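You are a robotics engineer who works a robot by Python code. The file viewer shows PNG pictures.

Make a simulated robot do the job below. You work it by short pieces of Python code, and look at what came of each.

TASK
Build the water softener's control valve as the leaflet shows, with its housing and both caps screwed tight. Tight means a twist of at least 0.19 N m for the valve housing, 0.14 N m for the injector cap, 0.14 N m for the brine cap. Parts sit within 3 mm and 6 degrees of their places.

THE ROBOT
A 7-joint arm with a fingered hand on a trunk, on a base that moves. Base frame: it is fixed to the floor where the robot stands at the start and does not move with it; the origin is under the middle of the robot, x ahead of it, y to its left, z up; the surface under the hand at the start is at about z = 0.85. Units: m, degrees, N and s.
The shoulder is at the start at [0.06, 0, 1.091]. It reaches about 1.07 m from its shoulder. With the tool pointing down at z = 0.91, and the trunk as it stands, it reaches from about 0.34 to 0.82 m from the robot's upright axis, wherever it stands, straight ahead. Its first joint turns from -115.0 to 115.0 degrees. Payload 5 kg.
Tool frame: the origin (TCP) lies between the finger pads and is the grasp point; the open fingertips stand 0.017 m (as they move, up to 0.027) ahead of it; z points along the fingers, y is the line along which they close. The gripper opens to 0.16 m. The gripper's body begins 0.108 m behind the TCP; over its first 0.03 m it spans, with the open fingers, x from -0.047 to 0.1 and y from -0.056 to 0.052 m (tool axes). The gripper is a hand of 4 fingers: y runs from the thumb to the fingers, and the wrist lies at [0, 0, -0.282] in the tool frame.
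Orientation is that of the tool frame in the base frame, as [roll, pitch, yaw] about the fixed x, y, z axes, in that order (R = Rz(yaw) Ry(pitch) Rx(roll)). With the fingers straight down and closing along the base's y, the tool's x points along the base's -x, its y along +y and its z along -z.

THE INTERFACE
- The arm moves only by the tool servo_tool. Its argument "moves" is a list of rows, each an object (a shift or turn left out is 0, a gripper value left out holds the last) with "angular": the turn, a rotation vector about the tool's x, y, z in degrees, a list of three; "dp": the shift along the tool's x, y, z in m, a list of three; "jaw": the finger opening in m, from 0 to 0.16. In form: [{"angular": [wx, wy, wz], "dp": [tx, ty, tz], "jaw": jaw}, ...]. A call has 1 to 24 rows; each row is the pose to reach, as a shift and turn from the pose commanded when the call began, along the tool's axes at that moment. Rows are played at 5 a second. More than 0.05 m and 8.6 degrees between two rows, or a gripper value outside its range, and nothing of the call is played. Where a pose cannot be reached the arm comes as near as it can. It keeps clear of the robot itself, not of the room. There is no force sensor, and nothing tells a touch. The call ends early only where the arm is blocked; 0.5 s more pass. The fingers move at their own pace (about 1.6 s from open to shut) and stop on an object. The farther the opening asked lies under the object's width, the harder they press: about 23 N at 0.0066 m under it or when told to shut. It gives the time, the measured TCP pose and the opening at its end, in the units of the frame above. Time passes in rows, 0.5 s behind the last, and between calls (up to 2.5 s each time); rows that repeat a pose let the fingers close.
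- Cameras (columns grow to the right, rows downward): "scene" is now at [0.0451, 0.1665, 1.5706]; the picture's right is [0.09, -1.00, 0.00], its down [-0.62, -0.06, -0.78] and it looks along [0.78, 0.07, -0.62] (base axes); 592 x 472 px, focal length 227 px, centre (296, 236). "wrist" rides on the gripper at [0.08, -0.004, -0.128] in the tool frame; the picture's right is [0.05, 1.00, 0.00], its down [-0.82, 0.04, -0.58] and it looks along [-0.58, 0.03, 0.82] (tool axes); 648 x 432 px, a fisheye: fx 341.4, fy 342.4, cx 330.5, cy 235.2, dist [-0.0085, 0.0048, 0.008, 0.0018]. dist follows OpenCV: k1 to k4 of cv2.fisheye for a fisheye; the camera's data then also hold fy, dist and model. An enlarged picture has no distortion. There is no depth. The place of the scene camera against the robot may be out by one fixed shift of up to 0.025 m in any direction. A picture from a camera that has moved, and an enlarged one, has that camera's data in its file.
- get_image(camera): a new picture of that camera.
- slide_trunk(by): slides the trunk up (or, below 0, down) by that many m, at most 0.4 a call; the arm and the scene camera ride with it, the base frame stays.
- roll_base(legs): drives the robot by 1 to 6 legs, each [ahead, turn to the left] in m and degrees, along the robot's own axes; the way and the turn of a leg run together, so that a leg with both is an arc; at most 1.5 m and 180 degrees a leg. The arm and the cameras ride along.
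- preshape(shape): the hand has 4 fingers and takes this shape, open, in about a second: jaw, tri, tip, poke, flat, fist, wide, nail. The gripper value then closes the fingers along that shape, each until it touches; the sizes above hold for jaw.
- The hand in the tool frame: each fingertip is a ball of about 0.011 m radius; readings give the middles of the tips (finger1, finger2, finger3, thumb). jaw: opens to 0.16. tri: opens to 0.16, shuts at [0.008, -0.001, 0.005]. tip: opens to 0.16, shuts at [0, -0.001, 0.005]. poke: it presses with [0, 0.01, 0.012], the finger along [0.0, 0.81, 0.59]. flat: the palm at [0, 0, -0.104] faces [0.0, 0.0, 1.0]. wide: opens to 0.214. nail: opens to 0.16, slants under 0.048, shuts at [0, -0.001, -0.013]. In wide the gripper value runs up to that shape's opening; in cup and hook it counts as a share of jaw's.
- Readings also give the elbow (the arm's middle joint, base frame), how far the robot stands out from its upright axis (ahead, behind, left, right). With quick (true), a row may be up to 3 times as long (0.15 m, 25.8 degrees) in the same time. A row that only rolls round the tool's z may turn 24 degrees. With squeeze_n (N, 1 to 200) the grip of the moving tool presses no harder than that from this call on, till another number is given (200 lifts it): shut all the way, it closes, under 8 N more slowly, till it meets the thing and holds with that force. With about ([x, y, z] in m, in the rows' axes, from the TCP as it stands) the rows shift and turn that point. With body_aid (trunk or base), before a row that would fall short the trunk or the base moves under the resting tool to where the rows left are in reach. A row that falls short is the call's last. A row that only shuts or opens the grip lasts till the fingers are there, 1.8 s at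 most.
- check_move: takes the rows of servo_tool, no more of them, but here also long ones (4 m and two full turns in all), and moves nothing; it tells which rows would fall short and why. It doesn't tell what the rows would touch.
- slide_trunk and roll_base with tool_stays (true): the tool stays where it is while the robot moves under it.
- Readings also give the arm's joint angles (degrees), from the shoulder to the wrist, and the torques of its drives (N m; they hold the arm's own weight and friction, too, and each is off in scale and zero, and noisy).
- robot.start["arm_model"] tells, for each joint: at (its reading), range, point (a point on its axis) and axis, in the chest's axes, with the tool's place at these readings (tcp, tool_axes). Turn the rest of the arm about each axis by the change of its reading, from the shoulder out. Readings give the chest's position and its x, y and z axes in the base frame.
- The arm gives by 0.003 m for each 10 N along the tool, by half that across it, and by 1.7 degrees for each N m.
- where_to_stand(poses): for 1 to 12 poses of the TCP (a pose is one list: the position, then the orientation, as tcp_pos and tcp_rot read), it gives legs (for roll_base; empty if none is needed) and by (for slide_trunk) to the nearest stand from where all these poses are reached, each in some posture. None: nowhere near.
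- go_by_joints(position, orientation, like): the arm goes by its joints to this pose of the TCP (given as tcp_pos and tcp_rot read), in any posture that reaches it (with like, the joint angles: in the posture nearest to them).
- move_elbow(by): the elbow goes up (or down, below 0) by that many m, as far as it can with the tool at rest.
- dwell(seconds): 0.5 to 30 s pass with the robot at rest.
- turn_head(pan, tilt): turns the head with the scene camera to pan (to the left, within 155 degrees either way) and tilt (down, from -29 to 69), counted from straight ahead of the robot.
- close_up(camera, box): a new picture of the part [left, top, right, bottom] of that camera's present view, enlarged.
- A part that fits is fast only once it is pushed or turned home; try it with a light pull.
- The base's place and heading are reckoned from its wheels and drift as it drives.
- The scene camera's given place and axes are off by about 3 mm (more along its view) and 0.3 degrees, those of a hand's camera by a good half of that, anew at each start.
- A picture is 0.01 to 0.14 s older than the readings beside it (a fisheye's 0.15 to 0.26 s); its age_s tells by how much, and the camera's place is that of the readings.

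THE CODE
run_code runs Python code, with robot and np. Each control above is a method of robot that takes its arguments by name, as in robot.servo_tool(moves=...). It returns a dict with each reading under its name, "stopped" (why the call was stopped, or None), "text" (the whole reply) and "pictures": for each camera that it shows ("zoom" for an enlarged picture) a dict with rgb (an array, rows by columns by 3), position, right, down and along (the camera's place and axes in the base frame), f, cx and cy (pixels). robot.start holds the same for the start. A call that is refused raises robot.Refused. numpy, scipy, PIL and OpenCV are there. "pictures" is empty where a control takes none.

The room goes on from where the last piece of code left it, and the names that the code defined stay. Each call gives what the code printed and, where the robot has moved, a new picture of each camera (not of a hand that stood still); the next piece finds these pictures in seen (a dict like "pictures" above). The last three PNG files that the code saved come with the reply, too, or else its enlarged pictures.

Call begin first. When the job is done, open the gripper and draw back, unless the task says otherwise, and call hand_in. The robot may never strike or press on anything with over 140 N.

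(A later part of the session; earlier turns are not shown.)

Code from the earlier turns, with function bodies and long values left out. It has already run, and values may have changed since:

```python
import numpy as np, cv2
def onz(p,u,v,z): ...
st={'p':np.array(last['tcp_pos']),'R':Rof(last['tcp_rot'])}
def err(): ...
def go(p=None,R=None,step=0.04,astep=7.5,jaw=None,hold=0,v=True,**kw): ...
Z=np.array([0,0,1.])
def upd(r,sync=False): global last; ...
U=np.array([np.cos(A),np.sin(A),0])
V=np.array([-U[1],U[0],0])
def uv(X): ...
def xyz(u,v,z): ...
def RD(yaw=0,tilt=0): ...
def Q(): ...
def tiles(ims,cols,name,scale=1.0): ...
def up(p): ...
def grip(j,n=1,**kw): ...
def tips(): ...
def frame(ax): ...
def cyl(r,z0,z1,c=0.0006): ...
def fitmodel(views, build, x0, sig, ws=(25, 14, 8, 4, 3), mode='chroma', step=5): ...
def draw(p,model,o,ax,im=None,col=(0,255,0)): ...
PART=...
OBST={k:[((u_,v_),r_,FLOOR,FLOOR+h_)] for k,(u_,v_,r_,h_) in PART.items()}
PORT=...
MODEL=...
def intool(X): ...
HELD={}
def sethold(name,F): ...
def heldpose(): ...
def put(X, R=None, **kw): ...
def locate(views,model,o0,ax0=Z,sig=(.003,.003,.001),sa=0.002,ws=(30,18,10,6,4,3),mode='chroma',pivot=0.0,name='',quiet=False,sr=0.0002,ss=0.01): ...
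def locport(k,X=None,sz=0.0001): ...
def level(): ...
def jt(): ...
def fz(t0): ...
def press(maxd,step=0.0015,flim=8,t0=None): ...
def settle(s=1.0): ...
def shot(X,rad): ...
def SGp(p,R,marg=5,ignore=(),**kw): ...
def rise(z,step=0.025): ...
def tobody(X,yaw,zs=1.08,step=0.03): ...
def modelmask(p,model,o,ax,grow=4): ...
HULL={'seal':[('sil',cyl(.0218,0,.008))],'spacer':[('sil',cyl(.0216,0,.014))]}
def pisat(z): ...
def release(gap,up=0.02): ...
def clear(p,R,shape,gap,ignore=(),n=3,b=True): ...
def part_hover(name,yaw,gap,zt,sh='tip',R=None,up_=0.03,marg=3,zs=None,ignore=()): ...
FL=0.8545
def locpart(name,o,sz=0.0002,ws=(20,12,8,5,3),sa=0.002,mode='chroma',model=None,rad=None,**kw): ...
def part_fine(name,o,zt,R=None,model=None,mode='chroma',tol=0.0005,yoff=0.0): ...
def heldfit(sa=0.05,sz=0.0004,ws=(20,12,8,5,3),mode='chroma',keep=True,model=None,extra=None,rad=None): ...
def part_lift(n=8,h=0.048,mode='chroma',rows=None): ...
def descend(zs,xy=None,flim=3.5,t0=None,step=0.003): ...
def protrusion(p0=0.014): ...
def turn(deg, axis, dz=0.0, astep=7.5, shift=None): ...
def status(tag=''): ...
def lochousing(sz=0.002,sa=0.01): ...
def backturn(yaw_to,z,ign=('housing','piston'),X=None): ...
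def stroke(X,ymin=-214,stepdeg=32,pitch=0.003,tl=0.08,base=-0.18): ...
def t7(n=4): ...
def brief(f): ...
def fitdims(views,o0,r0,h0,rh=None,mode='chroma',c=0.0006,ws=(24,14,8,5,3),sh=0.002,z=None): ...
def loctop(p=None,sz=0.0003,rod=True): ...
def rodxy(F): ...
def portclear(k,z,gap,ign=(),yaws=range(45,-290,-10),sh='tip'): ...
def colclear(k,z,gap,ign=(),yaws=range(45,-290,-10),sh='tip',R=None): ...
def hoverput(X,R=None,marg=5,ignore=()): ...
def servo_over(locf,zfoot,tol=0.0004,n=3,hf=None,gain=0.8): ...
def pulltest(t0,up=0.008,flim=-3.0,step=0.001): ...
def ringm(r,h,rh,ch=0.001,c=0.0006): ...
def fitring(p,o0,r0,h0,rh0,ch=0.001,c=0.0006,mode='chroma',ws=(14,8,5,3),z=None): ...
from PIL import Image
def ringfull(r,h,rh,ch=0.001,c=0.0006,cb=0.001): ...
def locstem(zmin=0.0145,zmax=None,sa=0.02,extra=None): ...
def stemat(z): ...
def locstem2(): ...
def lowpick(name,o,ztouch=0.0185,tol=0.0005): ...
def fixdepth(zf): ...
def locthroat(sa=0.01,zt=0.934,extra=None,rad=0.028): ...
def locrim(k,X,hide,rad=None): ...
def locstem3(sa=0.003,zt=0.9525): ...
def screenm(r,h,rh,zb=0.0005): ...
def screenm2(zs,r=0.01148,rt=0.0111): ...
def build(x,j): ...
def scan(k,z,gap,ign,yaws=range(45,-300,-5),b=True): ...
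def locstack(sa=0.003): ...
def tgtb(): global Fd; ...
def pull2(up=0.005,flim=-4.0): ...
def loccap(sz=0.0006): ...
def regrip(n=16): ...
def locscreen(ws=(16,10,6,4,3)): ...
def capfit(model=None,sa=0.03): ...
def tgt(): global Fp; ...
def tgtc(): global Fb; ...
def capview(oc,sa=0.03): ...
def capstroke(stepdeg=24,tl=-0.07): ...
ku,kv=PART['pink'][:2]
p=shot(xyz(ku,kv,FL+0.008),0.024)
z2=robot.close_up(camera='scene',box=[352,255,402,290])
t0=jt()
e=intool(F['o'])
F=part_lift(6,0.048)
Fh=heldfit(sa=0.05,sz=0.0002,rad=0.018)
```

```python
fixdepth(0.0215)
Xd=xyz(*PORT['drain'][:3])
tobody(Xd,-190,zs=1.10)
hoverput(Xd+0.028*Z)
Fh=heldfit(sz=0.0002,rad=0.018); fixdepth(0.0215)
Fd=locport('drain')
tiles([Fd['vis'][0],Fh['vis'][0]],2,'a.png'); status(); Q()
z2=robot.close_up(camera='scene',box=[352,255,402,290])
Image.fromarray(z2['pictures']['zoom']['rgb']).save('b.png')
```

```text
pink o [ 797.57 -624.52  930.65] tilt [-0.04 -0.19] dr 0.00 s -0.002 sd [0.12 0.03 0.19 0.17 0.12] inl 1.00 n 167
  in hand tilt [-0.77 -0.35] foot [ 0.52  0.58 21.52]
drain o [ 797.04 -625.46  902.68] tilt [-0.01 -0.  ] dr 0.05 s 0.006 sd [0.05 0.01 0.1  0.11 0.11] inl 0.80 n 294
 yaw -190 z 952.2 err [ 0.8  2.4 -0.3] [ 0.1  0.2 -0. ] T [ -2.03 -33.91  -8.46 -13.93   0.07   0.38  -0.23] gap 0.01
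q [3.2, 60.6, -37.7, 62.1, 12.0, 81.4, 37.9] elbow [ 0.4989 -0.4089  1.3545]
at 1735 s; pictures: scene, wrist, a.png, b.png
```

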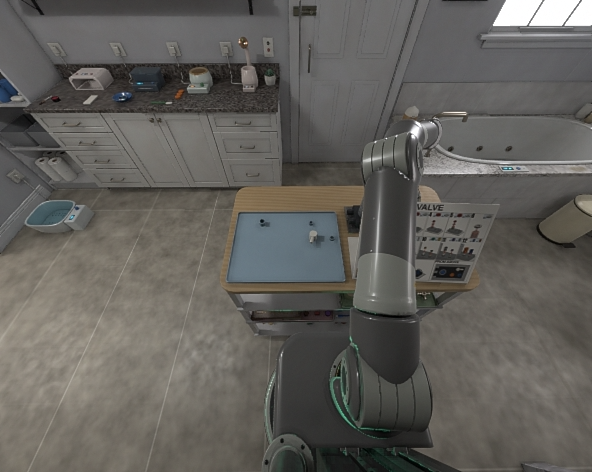

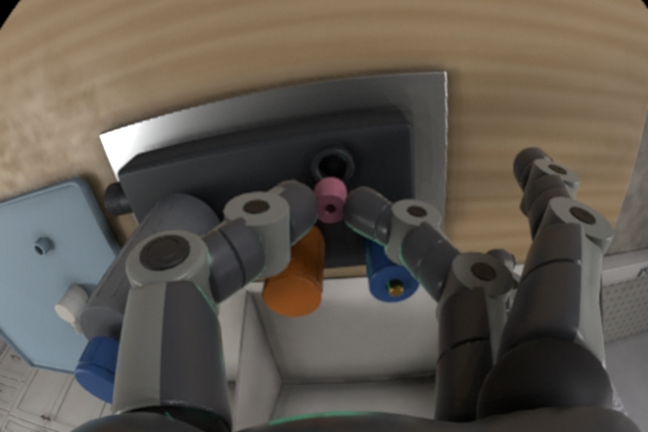

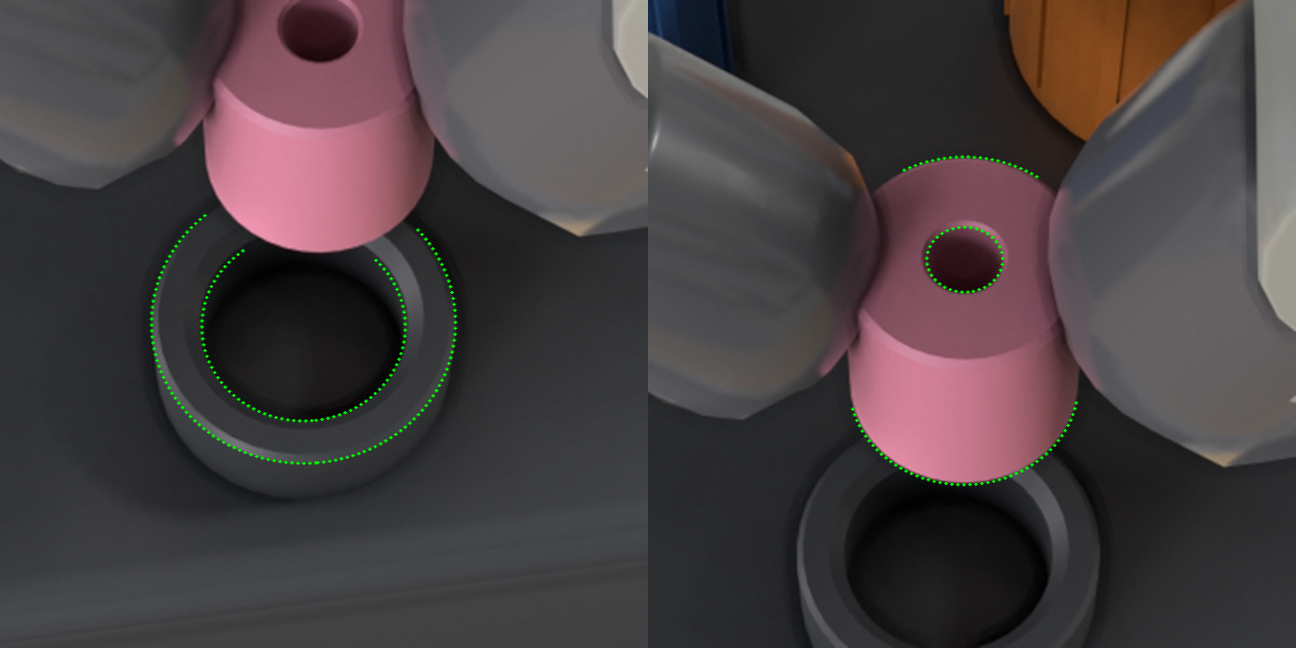

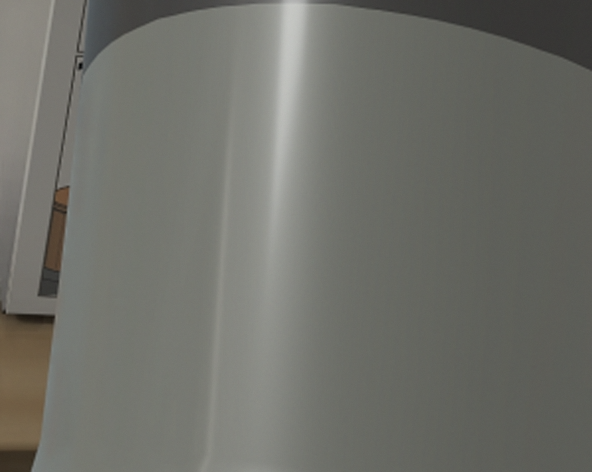

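```python
print(clear(Xd+0.0135*Z,st['R'],'tip',0.011,ignore=('port_drain',),n=4))
put(np.array([Fd['o'][0],Fd['o'][1],Xd[2]+0.004]),step=0.008,v=False)
Fh=heldfit(sz=0.0002,rad=0.018); fixdepth(0.0215)
def tgtd():
    global Fd
    Fd=locport('drain',Fd['o']); return Fd
Fx=servo_over(tgtd,None,tol=0.0004,gain=0.7)
settle(); t0=jt()
d=press(0.0135,step=0.0015,flim=3.5,t0=t0)
print(heldpose()[0]); status()
p=shot(heldpose()[0]+0.008*Z,0.024)
tiles([Fx['vis'][0],up(p)],2,'a.png')
```

```text
[(3.3, 'body', 'th'), (20.6, 'bcap', 'f2'), (24.3, 'housing', 'th'), (28.1, 'port_brine', 'f2')]
pink o [ 797.08 -625.48  906.64] tilt [-0.3  -0.11] dr 0.00 s -0.002 sd [0.12 0.03 0.19 0.17 0.12] inl 1.00 n 167
  in hand tilt [-1.05 -0.39] foot [ 0.58  0.59 21.53]
drain o [ 796.68 -625.09  902.69] tilt [ 0.01 -0.01] dr 0.07 s 0.012 sd [0.07 0.02 0.1  0.11 0.11] inl 0.93 n 179
  e [-0.42  0.38]
drain o [ 796.36 -624.85  902.69] tilt [ 0.01 -0.01] dr 0.08 s 0.012 sd [0.07 0.02 0.1  0.11 0.11] inl 0.96 n 177
  e [-0.44  0.36]
drain o [ 796.92 -625.57  902.7 ] tilt [ 0.01 -0.01] dr 0.08 s 0.010 sd [0.07 0.02 0.1  0.11 0.11] inl 0.92 n 194
  e [ 0.42 -0.61]
down 1.5  zerr 0.2  F -0.2 gap 0.01
down 3.0  zerr 0.3  F -0.0 gap 0.01
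down 4.5  zerr 1.5  F 2.7 gap 0.01
down 6.0  zerr 1.7  F 5.2 gap 0.01
[ 1.0124 -0.0323  0.9007]
 yaw -190 z 922.2 err [1.5 2.1 1.7] [ 0.1  0.1 -0. ] T [ -1.23 -31.16  -7.45 -11.08  -0.13   0.52  -0.23] gap 0.01
at 1745 s; pictures: scene, wrist, a.png
```

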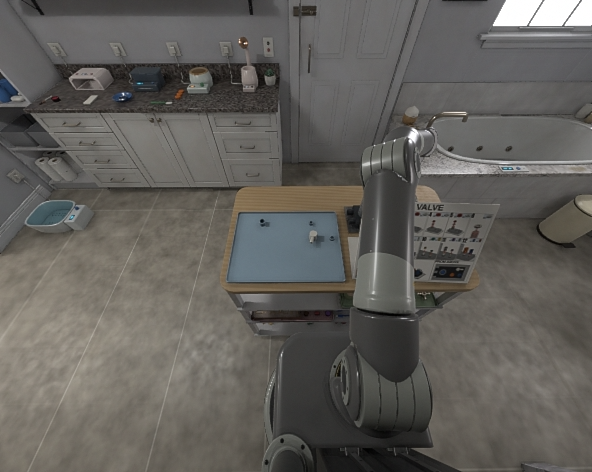

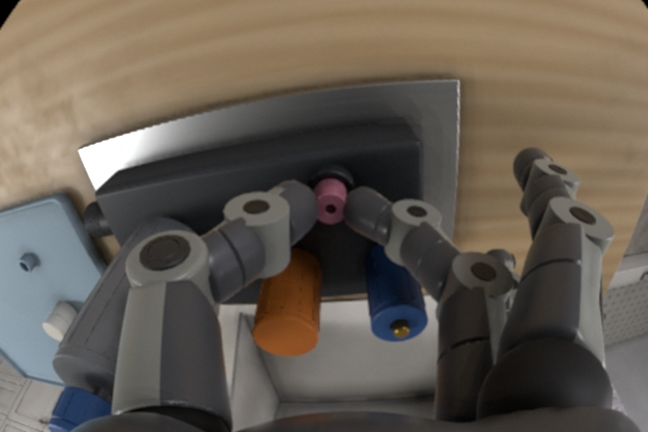

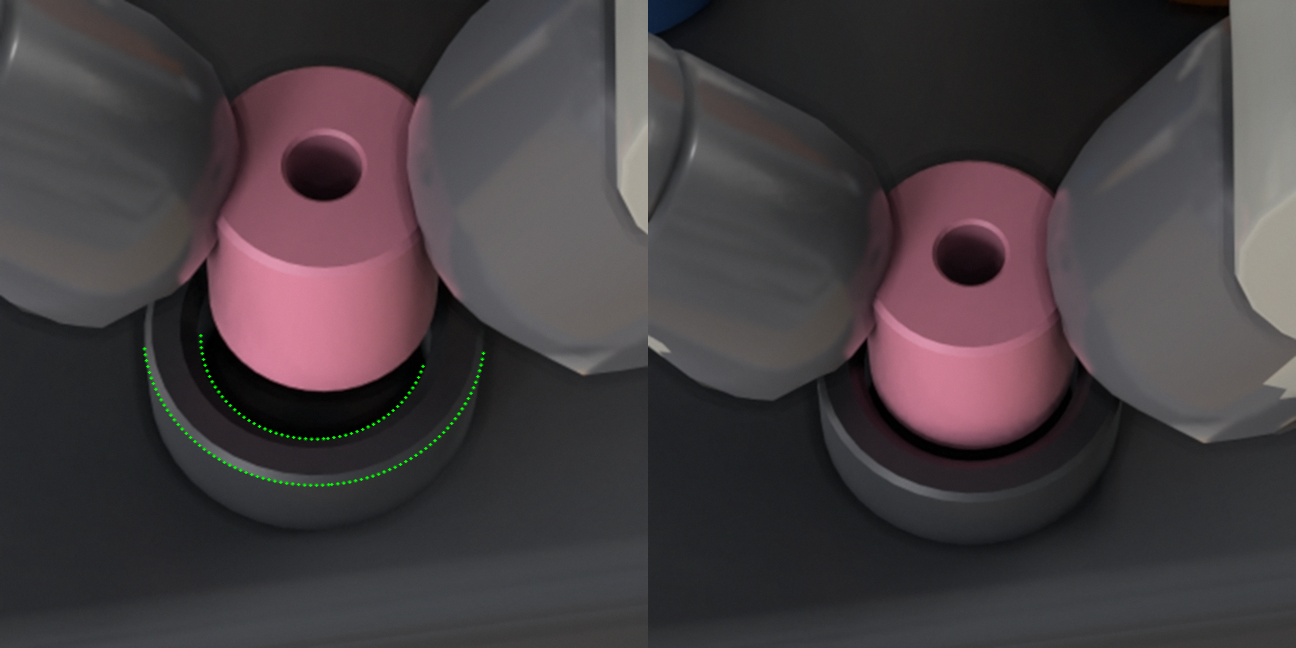

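```python
Fh=heldfit(sz=0.0002,rad=0.018,keep=False)
Fx=tgtd()
print('port-foot',uv(Fx['o']-Fh['o'])*1000, 'zerr',err()[0][2]*1000)
Fx2=locport('drain',Fd['o']-0.002*Z); print('port-foot (port 2 mm lower)',uv(Fx2['o']-Fh['o'])*1000)
tiles([Fx['vis'][0],Fh['vis'][0]],2,'a.png')
```

```text
pink o [ 795.82 -625.18  900.7 ] tilt [ 2.36 -0.99] dr 0.00 s 0.001 sd [0.12 0.03 0.19 0.16 0.13] inl 1.00 n 162
  in hand tilt [1.72 0.02] foot [-0.41  0.56 21.49]
drain o [ 797.04 -625.4   902.7 ] tilt [-0. -0.] dr -0.02 s -0.001 sd [0.09 0.03 0.1  0.11 0.11] inl 0.99 n 92
port-foot [ 1.2205 -0.2165  1.9947] zerr 1.8138546170790582
drain o [ 795.96 -625.25  900.7 ] tilt [-0. -0.] dr 0.09 s 0.003 sd [0.1  0.03 0.1  0.11 0.11] inl 0.99 n 91
port-foot (port 2 mm lower) [ 0.1411 -0.0657 -0.0019]
at 1745 s; pictures: a.png
```

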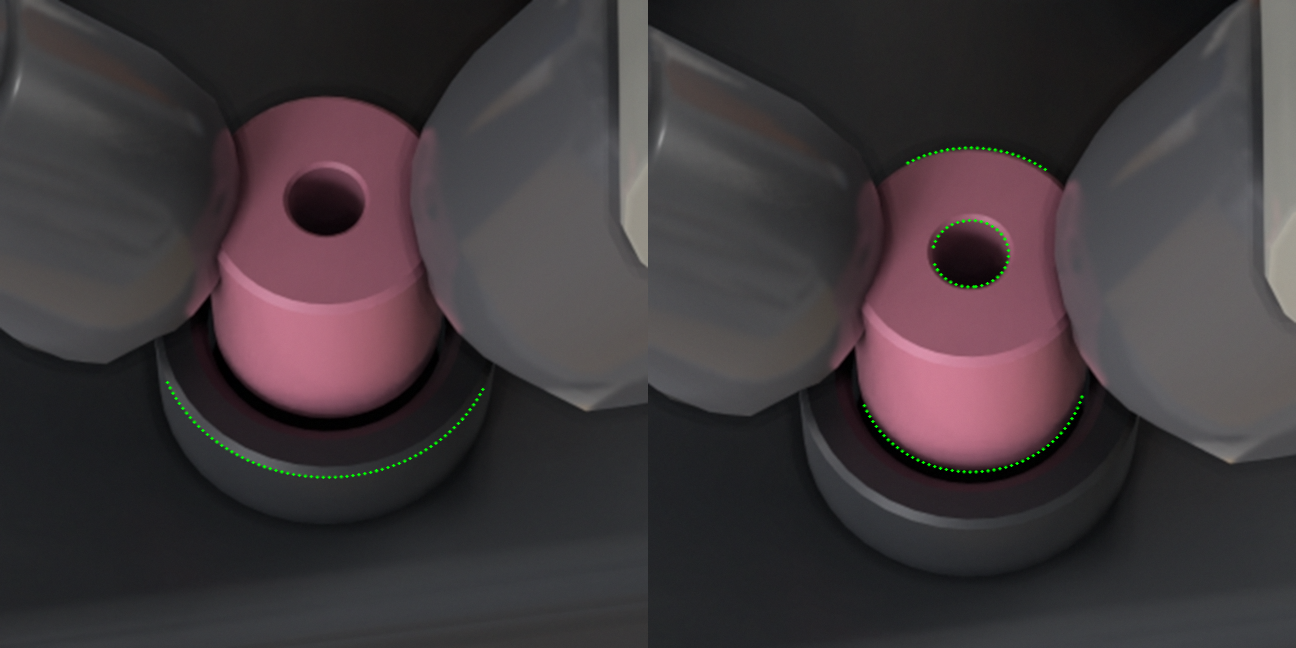

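```python
go(st['p']+0.0055*Z,step=0.002,v=False)
Fh=heldfit(sz=0.0002,rad=0.018); fixdepth(0.0215)
Fd=locport('drain',np.array([Fd['o'][0],Fd['o'][1],Xd[2]]))
put(np.array([Fd['o'][0],Fd['o'][1],Xd[2]+0.0025]),level(),v=False)
Fh=heldfit(sz=0.0002,rad=0.018); fixdepth(0.0215)
for it in range(4):
    Fx=tgtd(); e=Fx['o']-heldpose()[0]; e[2]=0; print('e',np.round(uv(e)[:2]*1000,2),'zerr',round(err()[0][2]*1000,1))
    if np.linalg.norm(e)<0.0003: break
    if it<3: go(st['p']+0.7*e,v=False)
tiles([Fx['vis'][0],Fh['vis'][0]],2,'a.png'); status()
```

```text
pink o [ 796.77 -625.4   906.15] tilt [-0.27 -0.12] dr 0.00 s -0.002 sd [0.12 0.03 0.19 0.17 0.12] inl 1.00 n 166
  in hand tilt [-1.02 -0.37] foot [ 0.57  0.61 21.52]
drain o [ 796.6  -625.25  902.69] tilt [ 0.01 -0.01] dr 0.07 s 0.015 sd [0.07 0.02 0.1  0.11 0.11] inl 0.94 n 182
pink o [ 796.58 -625.25  905.15] tilt [0.01 0.01] dr 0.00 s -0.002 sd [0.12 0.02 0.19 0.17 0.12] inl 1.00 n 166
  in hand tilt [-1.   -0.39] foot [ 0.56  0.62 21.53]
drain o [ 797.24 -625.04  902.69] tilt [ 0.01 -0.01] dr 0.08 s 0.016 sd [0.07 0.02 0.1  0.11 0.11] inl 0.93 n 184
e [0.64 0.21] zerr 0.2
drain o [ 796.94 -625.16  902.7 ] tilt [ 0.01 -0.01] dr 0.09 s 0.010 sd [0.08 0.02 0.1  0.11 0.11] inl 0.91 n 172
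e [-0.1  -0.06] zerr 0.4
 yaw -190 z 926.7 err [-0.7  1.3  0.4] [ 0.3  0.  -0. ] T [ -1.98 -34.27  -8.44 -13.33   0.08   0.32  -0.23] gap 0.01
at 1749 s; pictures: scene, wrist, a.png
```

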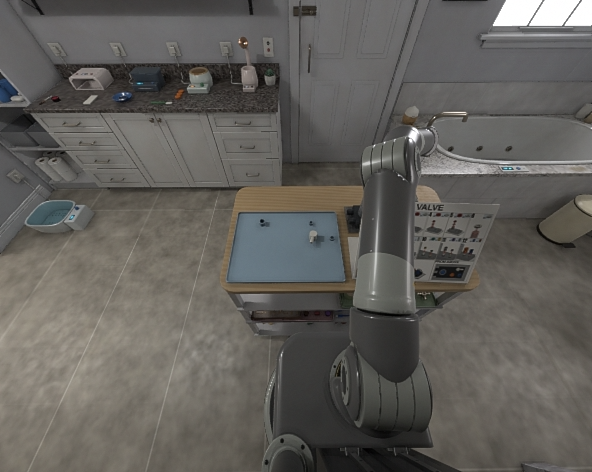

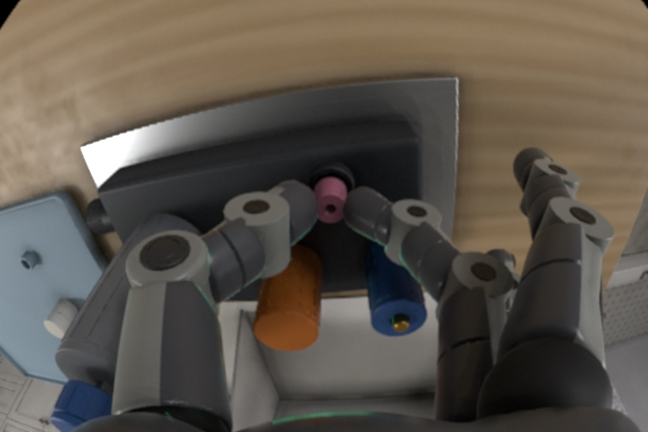

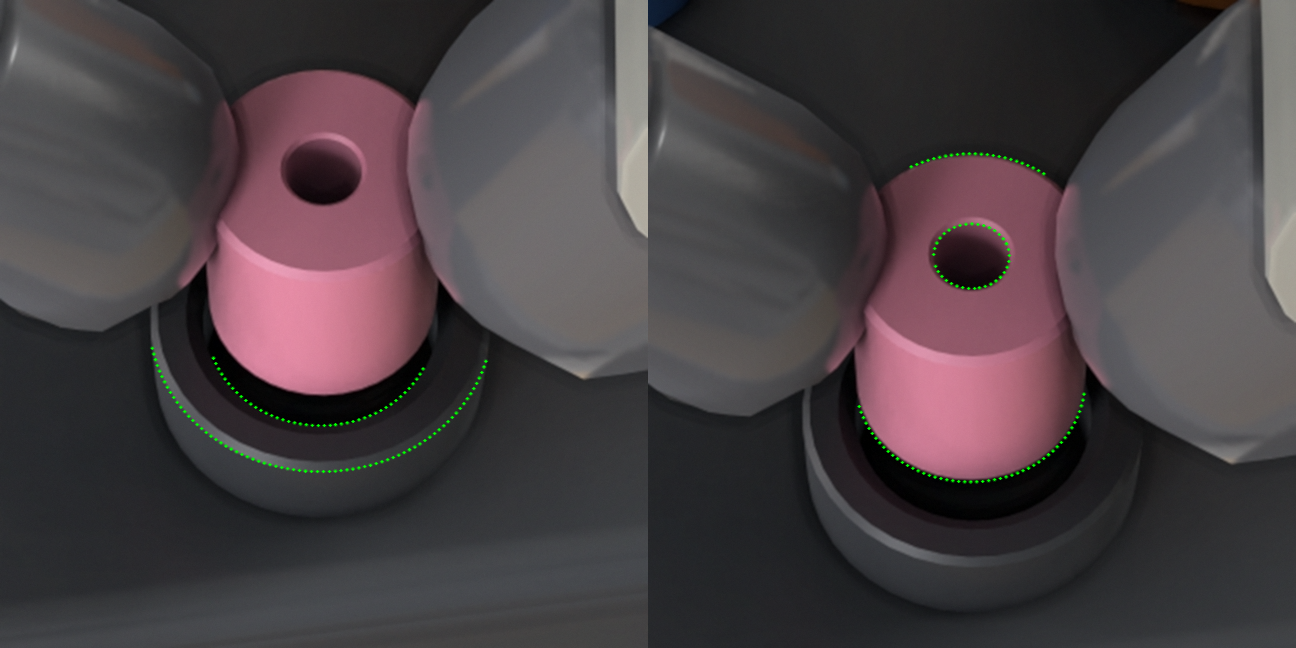

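```python
go(st['p']+0.0006*U,v=False)
Fx=tgtd(); e=Fx['o']-heldpose()[0]; print('e',np.round(uv(e)[:2]*1000,2))
settle(); t0=jt()
d=press(0.010,step=0.001,flim=2.5,t0=t0)
print(heldpose()[0]); status()
Fh=heldfit(sz=0.0002,rad=0.018,keep=False)
tiles([Fh['vis'][0]],1,'a.png')
```

```text
drain o [ 797.58 -625.24  902.7 ] tilt [ 0.01 -0.01] dr 0.09 s 0.006 sd [0.08 0.02 0.1  0.11 0.11] inl 0.92 n 170
e [-0.06 -0.14]
down 1.0  zerr 0.9  F -0.4 gap 0.01
down 2.0  zerr 2.0  F 0.1 gap 0.01
down 3.0  zerr 0.9  F 0.7 gap 0.01
down 4.0  zerr 0.1  F -0.1 gap 0.01
down 5.0  zerr 0.8  F 0.5 gap 0.01
down 6.0  zerr 1.8  F 0.6 gap 0.01
down 7.0  zerr 0.6  F -0.3 gap 0.01
down 8.0  zerr 1.0  F 0.5 gap 0.01
down 9.0  zerr 2.4  F 2.1 gap 0.01
down 10.0  zerr 3.1  F 4.0 gap 0.01
[ 1.0129 -0.0316  0.8952]
 yaw -190 z 916.7 err [-0.8  1.7  3.1] [ 0.3 -0.1 -0. ] T [ -3.4  -32.05  -7.15 -11.27   0.3    0.57  -0.14] gap 0.01
pink o [ 797.01 -625.39  895.07] tilt [1.01 0.55] dr -0.01 s -0.008 sd [0.12 0.03 0.19 0.2  0.2 ] inl 0.77 n 155
  in hand tilt [-0.12 -1.09] foot [ 0.01  1.01 21.62]
at 1756 s; pictures: scene, wrist, a.png
```

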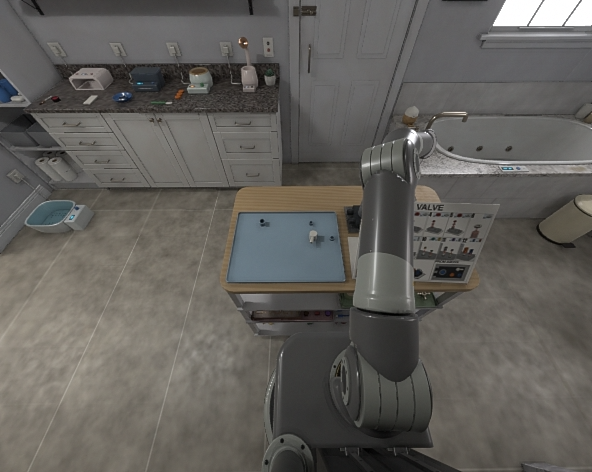

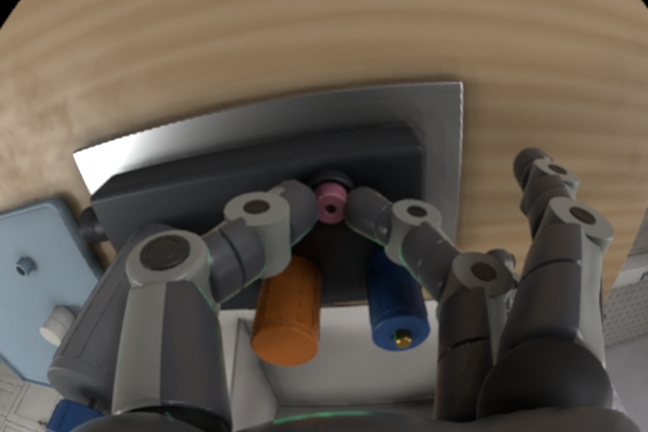

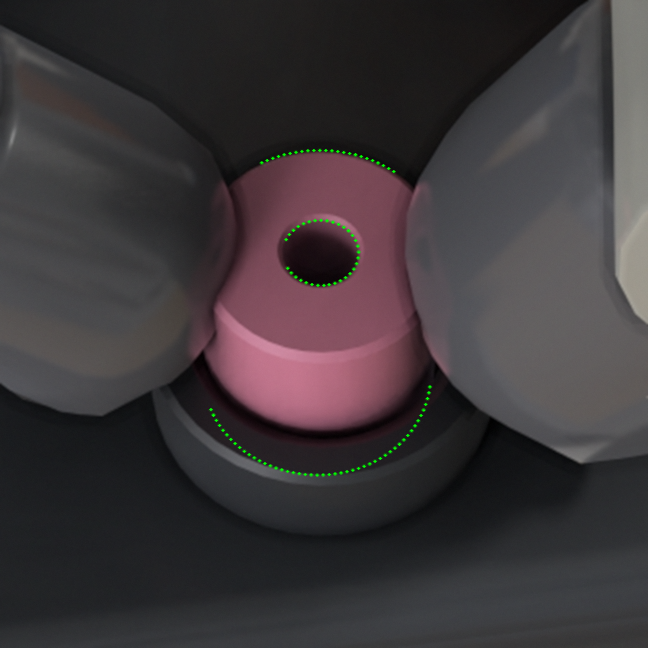

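```python
go(st['p']+0.0016*Z,v=False); print(fz(t0))
release(0.026,0.022)
HP=[(0.0086,0.903,0.916)]
Fp=locrim('drain',np.array([Fd['o'][0],Fd['o'][1],Xd[2]]),HP)
def pinktop():
    o=np.array([Fp['o'][0],Fp['o'][1],0.895])
    p=shot(o+0.012*Z,0.02)
    m=[('sil',cyl(0.0081,0,0.0174),{'zmin':0.0125}),MODEL['pink'][1]]
    return locate(p,m,o,sig=(0.0002,0.0002,0.004),sa=0.01,pivot=0.012,name='pink',ws=(24,14,8,5,3),sr=0.00003,ss=0.001)
Fk=pinktop()
tiles([Fp['vis'][0],Fk['vis'][0]],2,'a.png')
```

```text
3.186212360071729
drain o [ 797.02 -625.53  902.68] tilt [0.   0.02] dr 0.06 s 0.008 sd [0.05 0.02 0.1  0.11 0.11] inl 0.95 n 166
pink o [ 797.36 -625.13  895.87] tilt [0.14 0.26] dr 0.03 s 0.001 sd [0.17 0.04 0.29 0.36 0.41] inl 0.90 n 150
at 1760 s; pictures: scene, wrist, a.png
```

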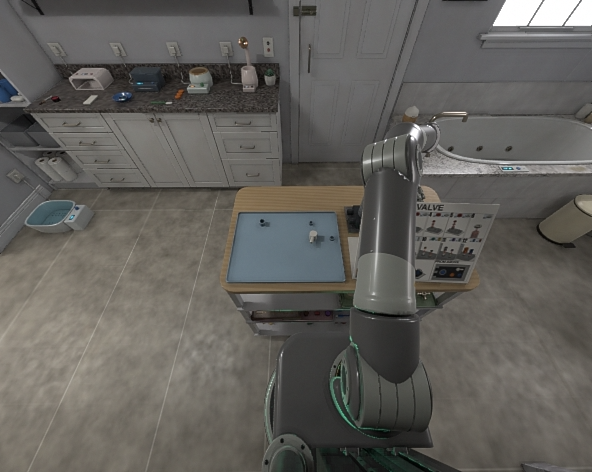

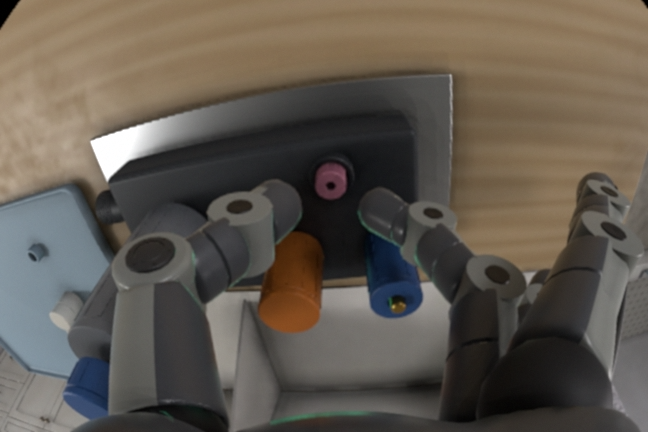

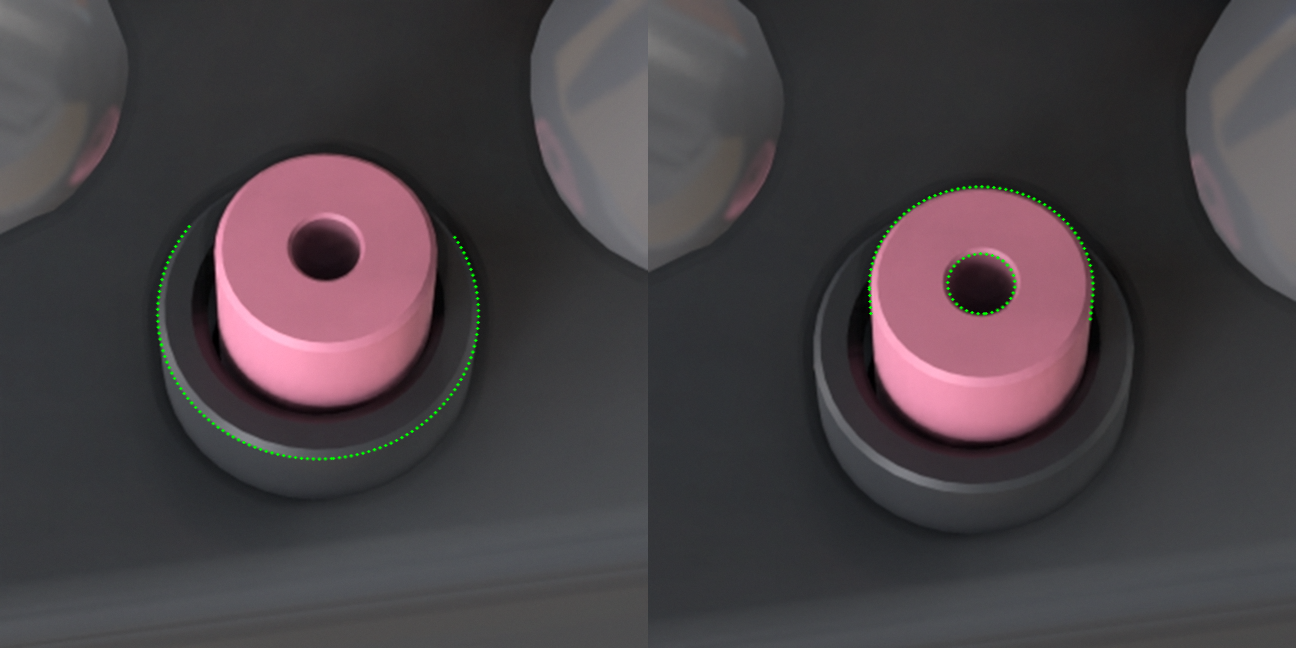

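```python
grip(0.003,2); tips()
top=Fk['o']+0.0174*Z
print(clear(top+0.013*Z,st['R'],'tip',0.003,ignore=('port_drain',),n=3))
go(top+0.020*Z,v=False)
settle(); t0=jt()
d=press(0.012,step=0.0015,flim=5,t0=t0)
go(top+0.026*Z,step=0.006,v=False)
grip(0.026,2)
Fp=locrim('drain',np.array([Fp['o'][0],Fp['o'][1],Xd[2]]),HP)
Fk=pinktop(); tiles([Fk['vis'][0]],1,'a.png')
ud,vd=PORT['drain'][:2]
OBST['pink']=[((ud,vd),0.0083,0.895,0.913)]
```

```text
gap 0.0 [[29.5, 118.2, -9.1], [0.0, 8.4, 6.2], [-29.9, 114.9, -5.2], [0.4, -10.3, 3.6]]
[(13.4, 'body', 'th'), (20.8, 'bcap', 'f2'), (25.2, 'housing', 'th')]
down 1.5  zerr 0.0  F 0.1 gap 0.0
down 3.0  zerr 1.4  F 2.0 gap 0.0
down 4.5  zerr 2.5  F 5.9 gap 0.0
drain o [ 796.69 -625.57  902.68] tilt [0.   0.01] dr 0.07 s 0.008 sd [0.05 0.02 0.1  0.11 0.11] inl 0.96 n 165
pink o [ 797.04 -625.2   895.81] tilt [0.2  0.31] dr 0.03 s 0.001 sd [0.17 0.04 0.29 0.36 0.42] inl 0.90 n 152
at 1768 s; pictures: scene, wrist, a.png
```

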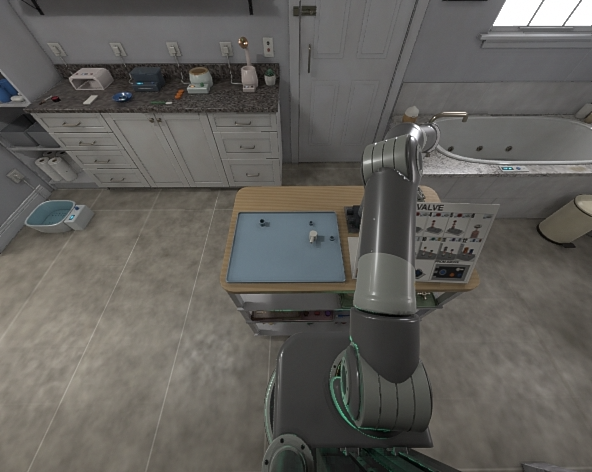

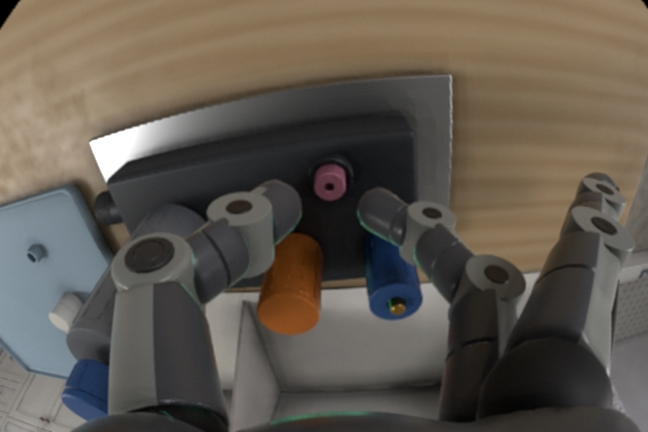

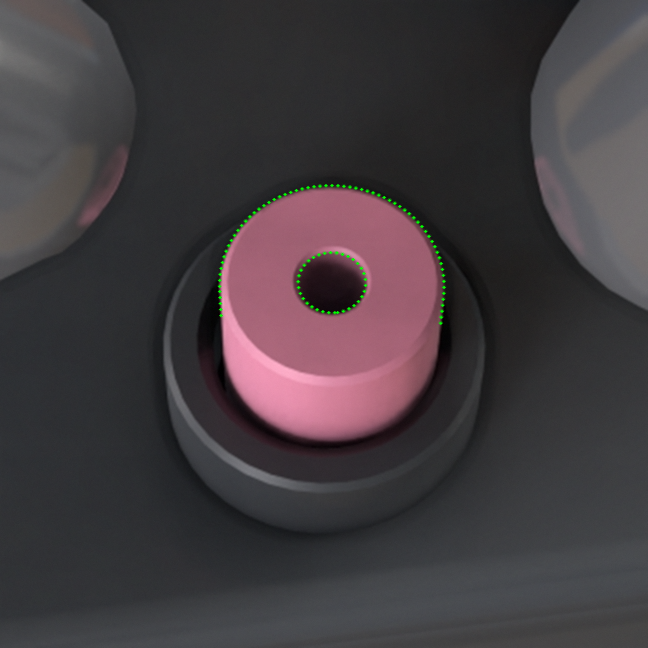

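```python
rise(1.10)
C1=colclear('drain',0.930,0.026,('port_drain','pink'),yaws=range(45,-295,-5))
C2=colclear('drain',0.930,0.038,('port_drain','pink'),yaws=range(45,-295,-5))
for y in C1:
    if C1[y][0]>-6: print(y,C1[y],C2[y])
```

```text
-20 (-2.8, 'housing', 'f1') (-2.8, 'housing', 'f1')
-25 (4.7, 'housing', 'f1') (4.7, 'housing', 'f1')
-30 (5.0, 'bcap', 'th') (4.2, 'bcap', 'th')
-35 (1.6, 'bcap', 'th') (0.2, 'bcap', 'th')
-40 (-1.6, 'bcap', 'th') (-3.4, 'bcap', 'th')
-45 (-4.3, 'bcap', 'th') (-6.5, 'bcap', 'th')
-80 (-3.9, 'bcap', 'th') (-6.0, 'bcap', 'th')
-85 (-1.1, 'bcap', 'th') (-2.8, 'bcap', 'th')
-90 (0.1, 'orange', 'th') (-1.4, 'orange', 'th')
-95 (-3.4, 'orange', 'th') (-5.4, 'orange', 'th')
-140 (-4.9, 'orange', 'th') (-7.2, 'orange', 'th')
-145 (-1.6, 'orange', 'th') (-3.3, 'orange', 'th')
-150 (2.0, 'orange', 'th') (0.9, 'orange', 'th')
-155 (5.6, 'orange', 'th') (5.1, 'housing', 'th')
-160 (7.7, 'housing', 'th') (3.8, 'housing', 'th')
-165 (7.5, 'housing', 'th') (3.6, 'housing', 'th')
-170 (8.4, 'housing', 'th') (4.6, 'housing', 'th')
-175 (10.3, 'housing', 'th') (6.8, 'housing', 'th')
-180 (13.1, 'housing', 'th') (9.9, 'housing', 'th')
-185 (16.6, 'housing', 'th') (13.9, 'housing', 'th')
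-190 (17.0, 'body', 'th') (17.0, 'body', 'th')
-195 (16.9, 'bcap', 'f2') (17.0, 'body', 'th')
-200 (13.1, 'bcap', 'f2') (13.2, 'bcap', 'f2')
-205 (9.2, 'bcap', 'f2') (8.9, 'bcap', 'f2')
-210 (5.3, 'bcap', 'f2') (4.6, 'bcap', 'f2')
-215 (1.5, 'bcap', 'f2') (0.2, 'bcap', 'f2')
-220 (-2.1, 'bcap', 'f2') (-4.1, 'bcap', 'f2')
-225 (-5.4, 'bcap', 'f2') (-8.2, 'bcap', 'f2')
-260 (-4.8, 'bcap', 'f2') (-7.5, 'bcap', 'f2')
-265 (-1.4, 'bcap', 'f2') (-3.4, 'bcap', 'f2')
-270 (0.8, 'orange', 'f2') (-0.5, 'orange', 'f2')
-275 (-2.8, 'orange', 'f2') (-4.9, 'orange', 'f2')
at 1770 s; pictures: scene, wrist
```

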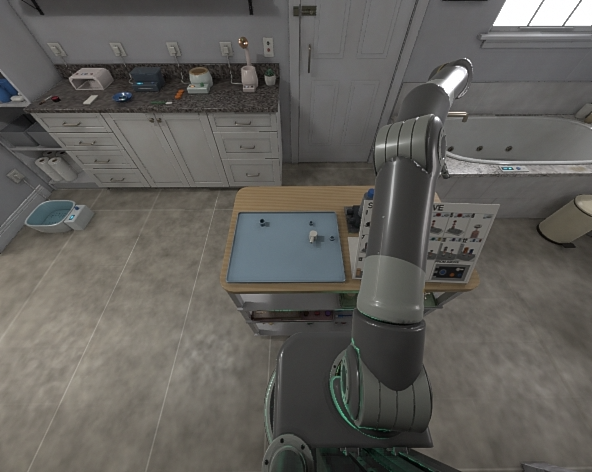

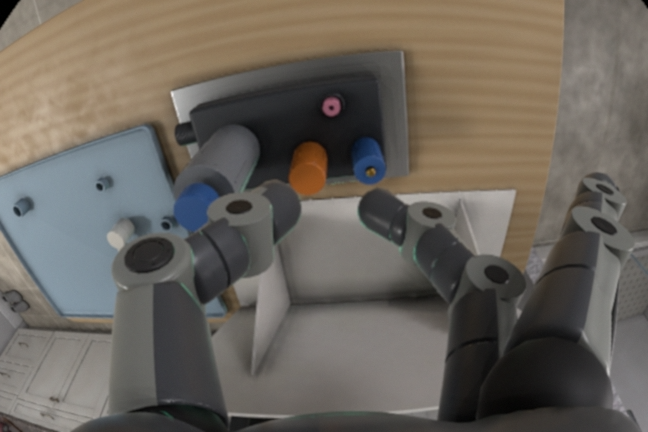

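```python
eu,ev=PART['elbow'][:2]
part_hover('elbow',-90,0.07,0.036,up_=0.035,zs=1.10,ignore=('barb',))
Xe=xyz(eu-0.010,ev,FL+0.02)
p1=shot(Xe,0.042)
SGp(st['p'].copy(),RD(-20),marg=4,v=False)
p2=shot(Xe,0.042)
tiles([up(p1),up(p2)],2,'a.png'); status()
z2=robot.close_up(camera='scene',box=[352,255,402,290])
Image.fromarray(z2['pictures']['zoom']['rgb']).save('b.png')
```

```text
q [-23.0, 35.4, -18.5, 107.5, 4.5, 46.0, -16.8] elbow [ 0.3853 -0.276   1.4842]
 yaw -20 z 924.8 err [ 0.1  2.1 -0.6] [-0.2 -0.2 -0. ] T [ -1.67 -25.82  -0.58 -12.12   0.18   0.31  -0.18] gap 0.0691
at 1782 s; pictures: scene, wrist, a.png, b.png
```

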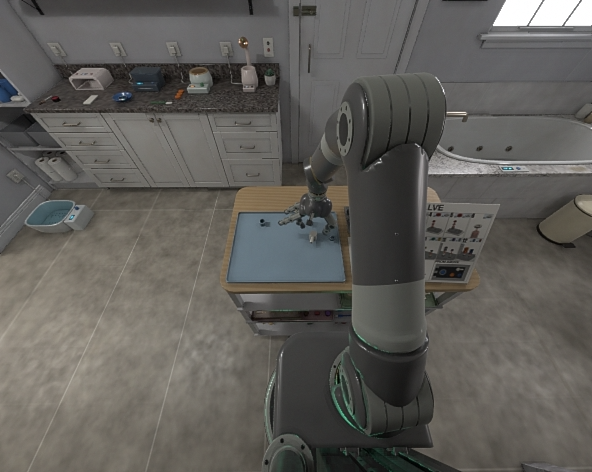

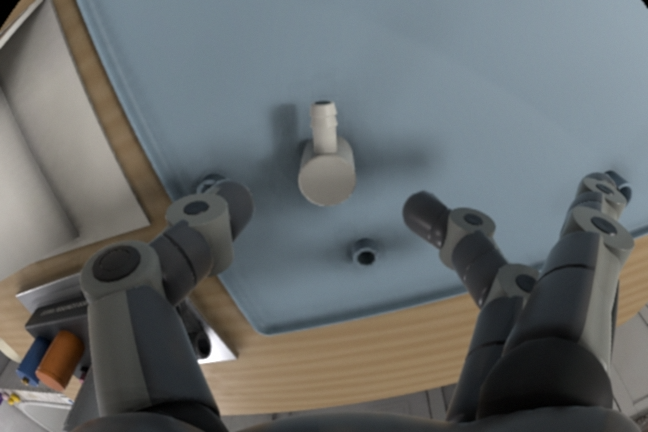

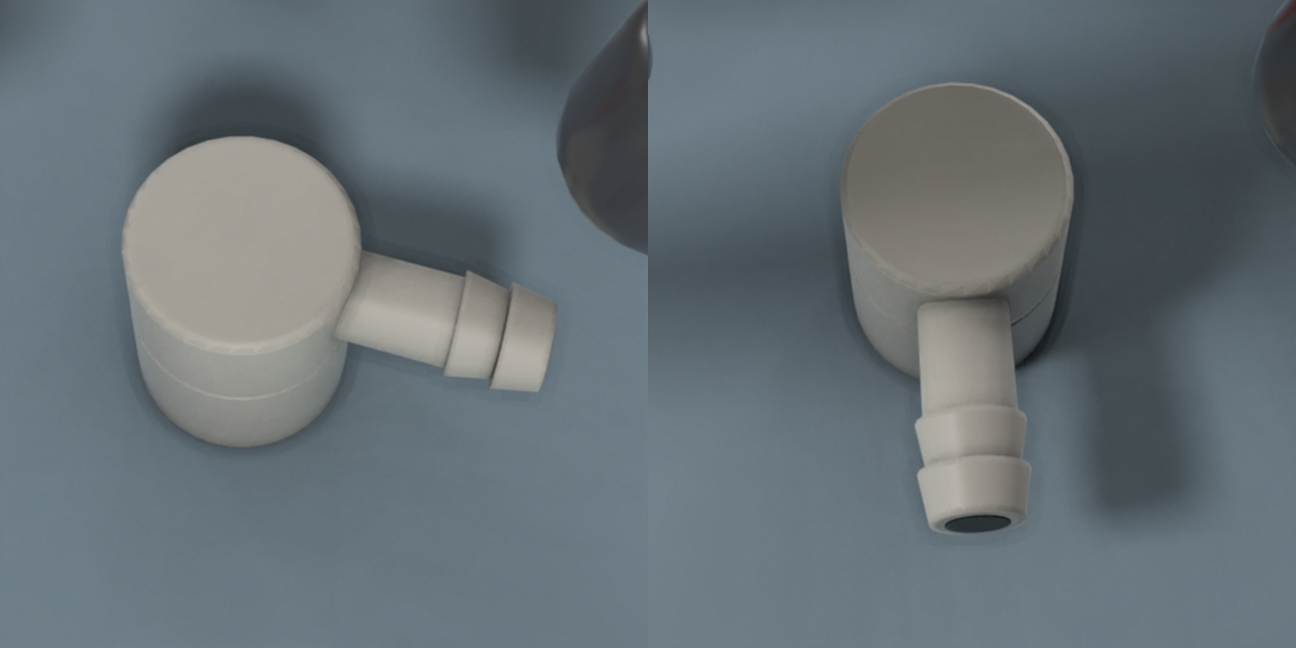

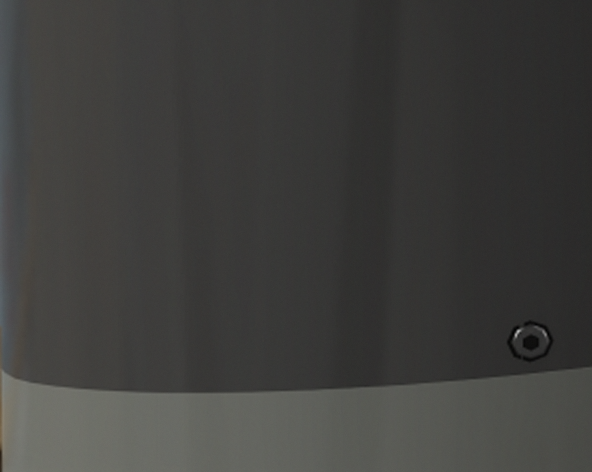

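```python
brief(frame)
def barbm(rb,s1,L,rc):
    s2=0.5*(s1+L)
    return [('sil',[(rb,0.012),(rb,s1)],{'zmin':0.0175,'zmax':s1-0.001}),('sil',[(rc,s1),(rb,s2)],{'zmin':s1+0.0003,'zmax':s2-0.0005}),('sil',[(rc,s2),(rb-0.0002,L)],{'zmin':s2+0.0003})]
def ebuild(o,ax,d,dims):
    r,h,zb,rb,s1,L,rc=dims
    return ([('sil',cyl(r,0,h,0.0008))],o,ax),(barbm(rb,s1,L,rc),o+zb*ax,d)
def eviews(p,o,ax,d,dims):
    B,K=ebuild(o,ax,d,dims); r,h,zb,rb,s1,L,rc=dims
    pb=dict(p); pb['mask']=p['mask']|modelmask(p,[('sil',[(rc,0.012),(rc,L)])],K[1],K[2],8)
    pk=dict(p); pk['mask']=p['mask']|modelmask(p,[('sil',cyl(r,0,h,0.0008))],o,ax,5)
    return [pb,pk]
def az(a): return np.cos(a)*U+np.sin(a)*V
dims=[0.0156,0.0356,0.027,0.006,0.029,0.041,0.007]
o1=onz(p1,648-241,648-243,FL+0.0356); o1[2]=FL; o2=onz(p2,648-(957-648),648-186,FL+0.0356); o2[2]=FL
e1=onz(p1,648-548,648-347,FL+0.027); a0=np.arctan2(*uv(e1-o1)[1::-1]); print(uv(o1),uv(o2),np.degrees(a0),np.linalg.norm((e1-o1)[:2]))
x=np.r_[o1[:2],o2[:2],a0,dims]
for ws in ((24,14,8),(8,5,3)):
    O=lambda x,j: np.array([x[2*j],x[2*j+1],FL])
    views=eviews(p1,O(x,0),Z,az(x[4]),x[5:])+eviews(p2,O(x,1),Z,az(x[4]),x[5:])
    def build(x,j): return ebuild(O(x,j//2),Z,az(x[4]),x[5:])[j%2]
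    Fe=fitmodel(views,build,x,[0.003]*4+[0.1,0.001,0.002,0.003,0.001,0.002,0.002,0.001],ws=ws,mode='chroma',step=4); x=Fe['x']
print(uv(O(x,0))*1000,uv(O(x,1))*1000,'az',np.degrees(x[4]),'dims',np.round(x[5:]*1000,2),'sd',np.round(Fe['sd'][4:]*1000,2),Fe['inl'],Fe['n'])
ims=[]
for j,pp in enumerate((p1,p2)):
    im=draw(views[2*j],*build(x,2*j)); im2=draw(views[2*j+1],*build(x,2*j+1),im=im); ims.append(im2[::-1,::-1])
tiles(ims,2,'a.png')
```

```text
frame ax np linalg norm + NULL|self ax =ax U ax U ax =e1, e1 np linalg norm + NULL|self e1 =e1 np stack + NULL|self e1 np cross + NULL|self ax, e1 ax 1 <RETURN_VALUE>
[ 0.6646 -0.2946  0.8545] [ 0.6639 -0.2946  0.8545] 167.79289059142008 0.04135655510946788
[ 664.4848 -295.0324  854.5   ] [ 664.2091 -294.6796  854.5   ] az 165.98632476541462 dims [15.61 36.49 28.48  6.06 28.08 41.09  7.17] sd [1.15 0.03 0.16 0.16 0.03 0.6  0.05 0.11] 0.953405017921147 558
at 1782 s; pictures: a.png
```

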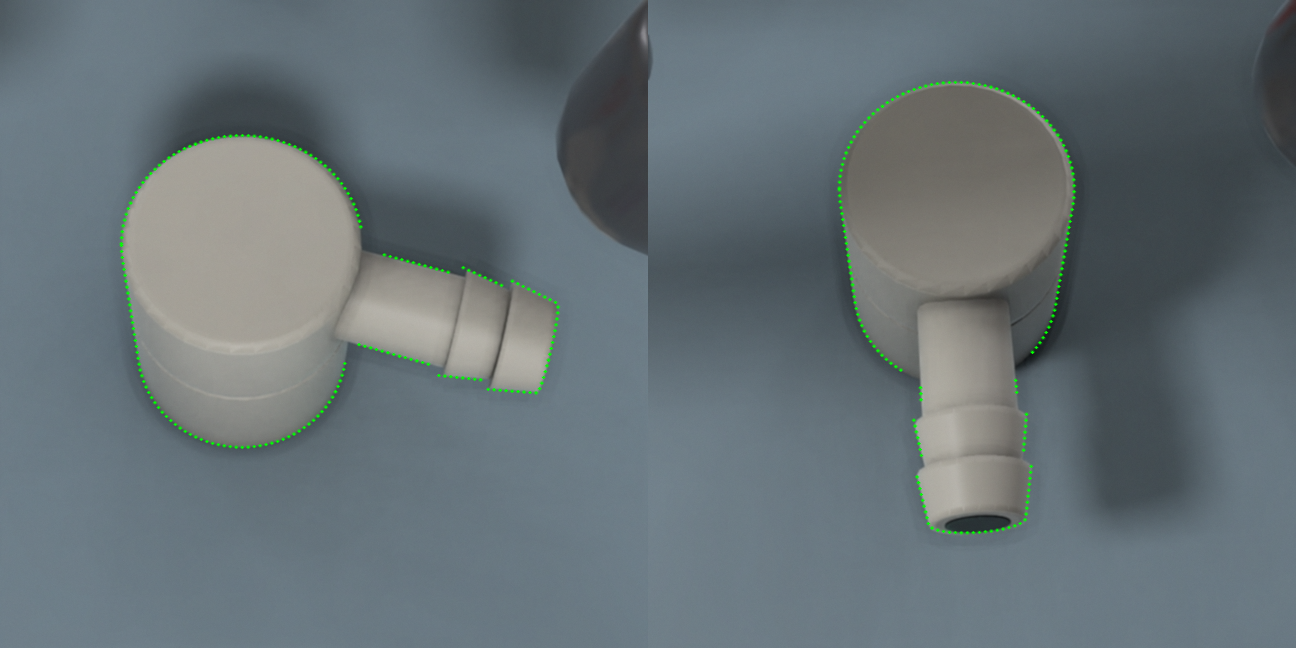

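```python
EDIM=x[5:].copy(); EAZ=x[4]; EO=O(x,0)
print(np.round(uv(RD(-140,20)[:,1]),3),np.round(uv(RD(-140,20)[:,2]),3), np.round(uv(RD(-140,0)[:,0]),3))
Pd=xyz(ud+0.0003,vd-0.0005,0.895+0.0315)
def eclear(R,P=Pd,gaps=(0.026,0.037),dzs=(0,0.02,0.05,0.1)):
    tcp=P-R@np.array([0,0,0.005])
    return min(clear(tcp+dz*Z,R,'tip',g,ignore=('port_drain','pink'),n=1,b=True)[0] for g in gaps for dz in dzs)
res=[]
for yaw in list(range(-50,-131,-5))+list(range(-228,-310,-5))+[-132,-226]:
    for pitch in (-35,-25,-15,0,15,25,35):
        R=RD(yaw,pitch); c=eclear(R,gaps=(0.037,),dzs=(0,0.03))
        res.append((c[0],yaw,pitch,c[1:]))
for r_ in sorted(res,reverse=True)[:25]: print(r_)
```

```text
[ 0.643 -0.766  0.   ] [-0.262 -0.22  -0.94 ] [0.766 0.643 0.   ]
(0.0, -50, -35, ('bcap', 'th'))
(-0.2, -226, 35, ('bcap', 'f2'))
(-0.5, -90, 0, ('orange', 'th'))
(-0.8, -268, 0, ('bcap', 'f2'))
(-1.2, -263, -15, ('bcap', 'f2'))
(-1.4, -95, -15, ('bcap', 'th'))
(-1.8, -228, 35, ('bcap', 'f2'))
(-1.8, -278, 25, ('bcap', 'f2'))
(-2.1, -132, 35, ('housing', 'th'))
(-2.1, -226, 25, ('bcap', 'f2'))
(-2.2, -50, -25, ('bcap', 'th'))
(-2.2, -85, 0, ('bcap', 'th'))
(-2.2, -100, -25, ('bcap', 'th'))
(-2.3, -273, 15, ('bcap', 'f2'))
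(-2.3, -278, 15, ('orange', 'f2'))
(-2.4, -100, -15, ('orange', 'th'))
(-2.5, -273, 0, ('orange', 'f2'))
(-2.6, -130, 35, ('orange', 'th'))
(-2.8, -105, -25, ('orange', 'th'))
(-2.8, -283, 35, ('bcap', 'f2'))
(-3.0, -105, -35, ('bcap', 'th'))
(-3.3, -258, -25, ('knob', 'palm'))
(-3.5, -55, -35, ('bcap', 'th'))
(-3.6, -132, 25, ('orange', 'th'))
(-3.7, -228, 25, ('bcap', 'f2'))
at 1782 s; pictures: none, as the robot has not moved
```

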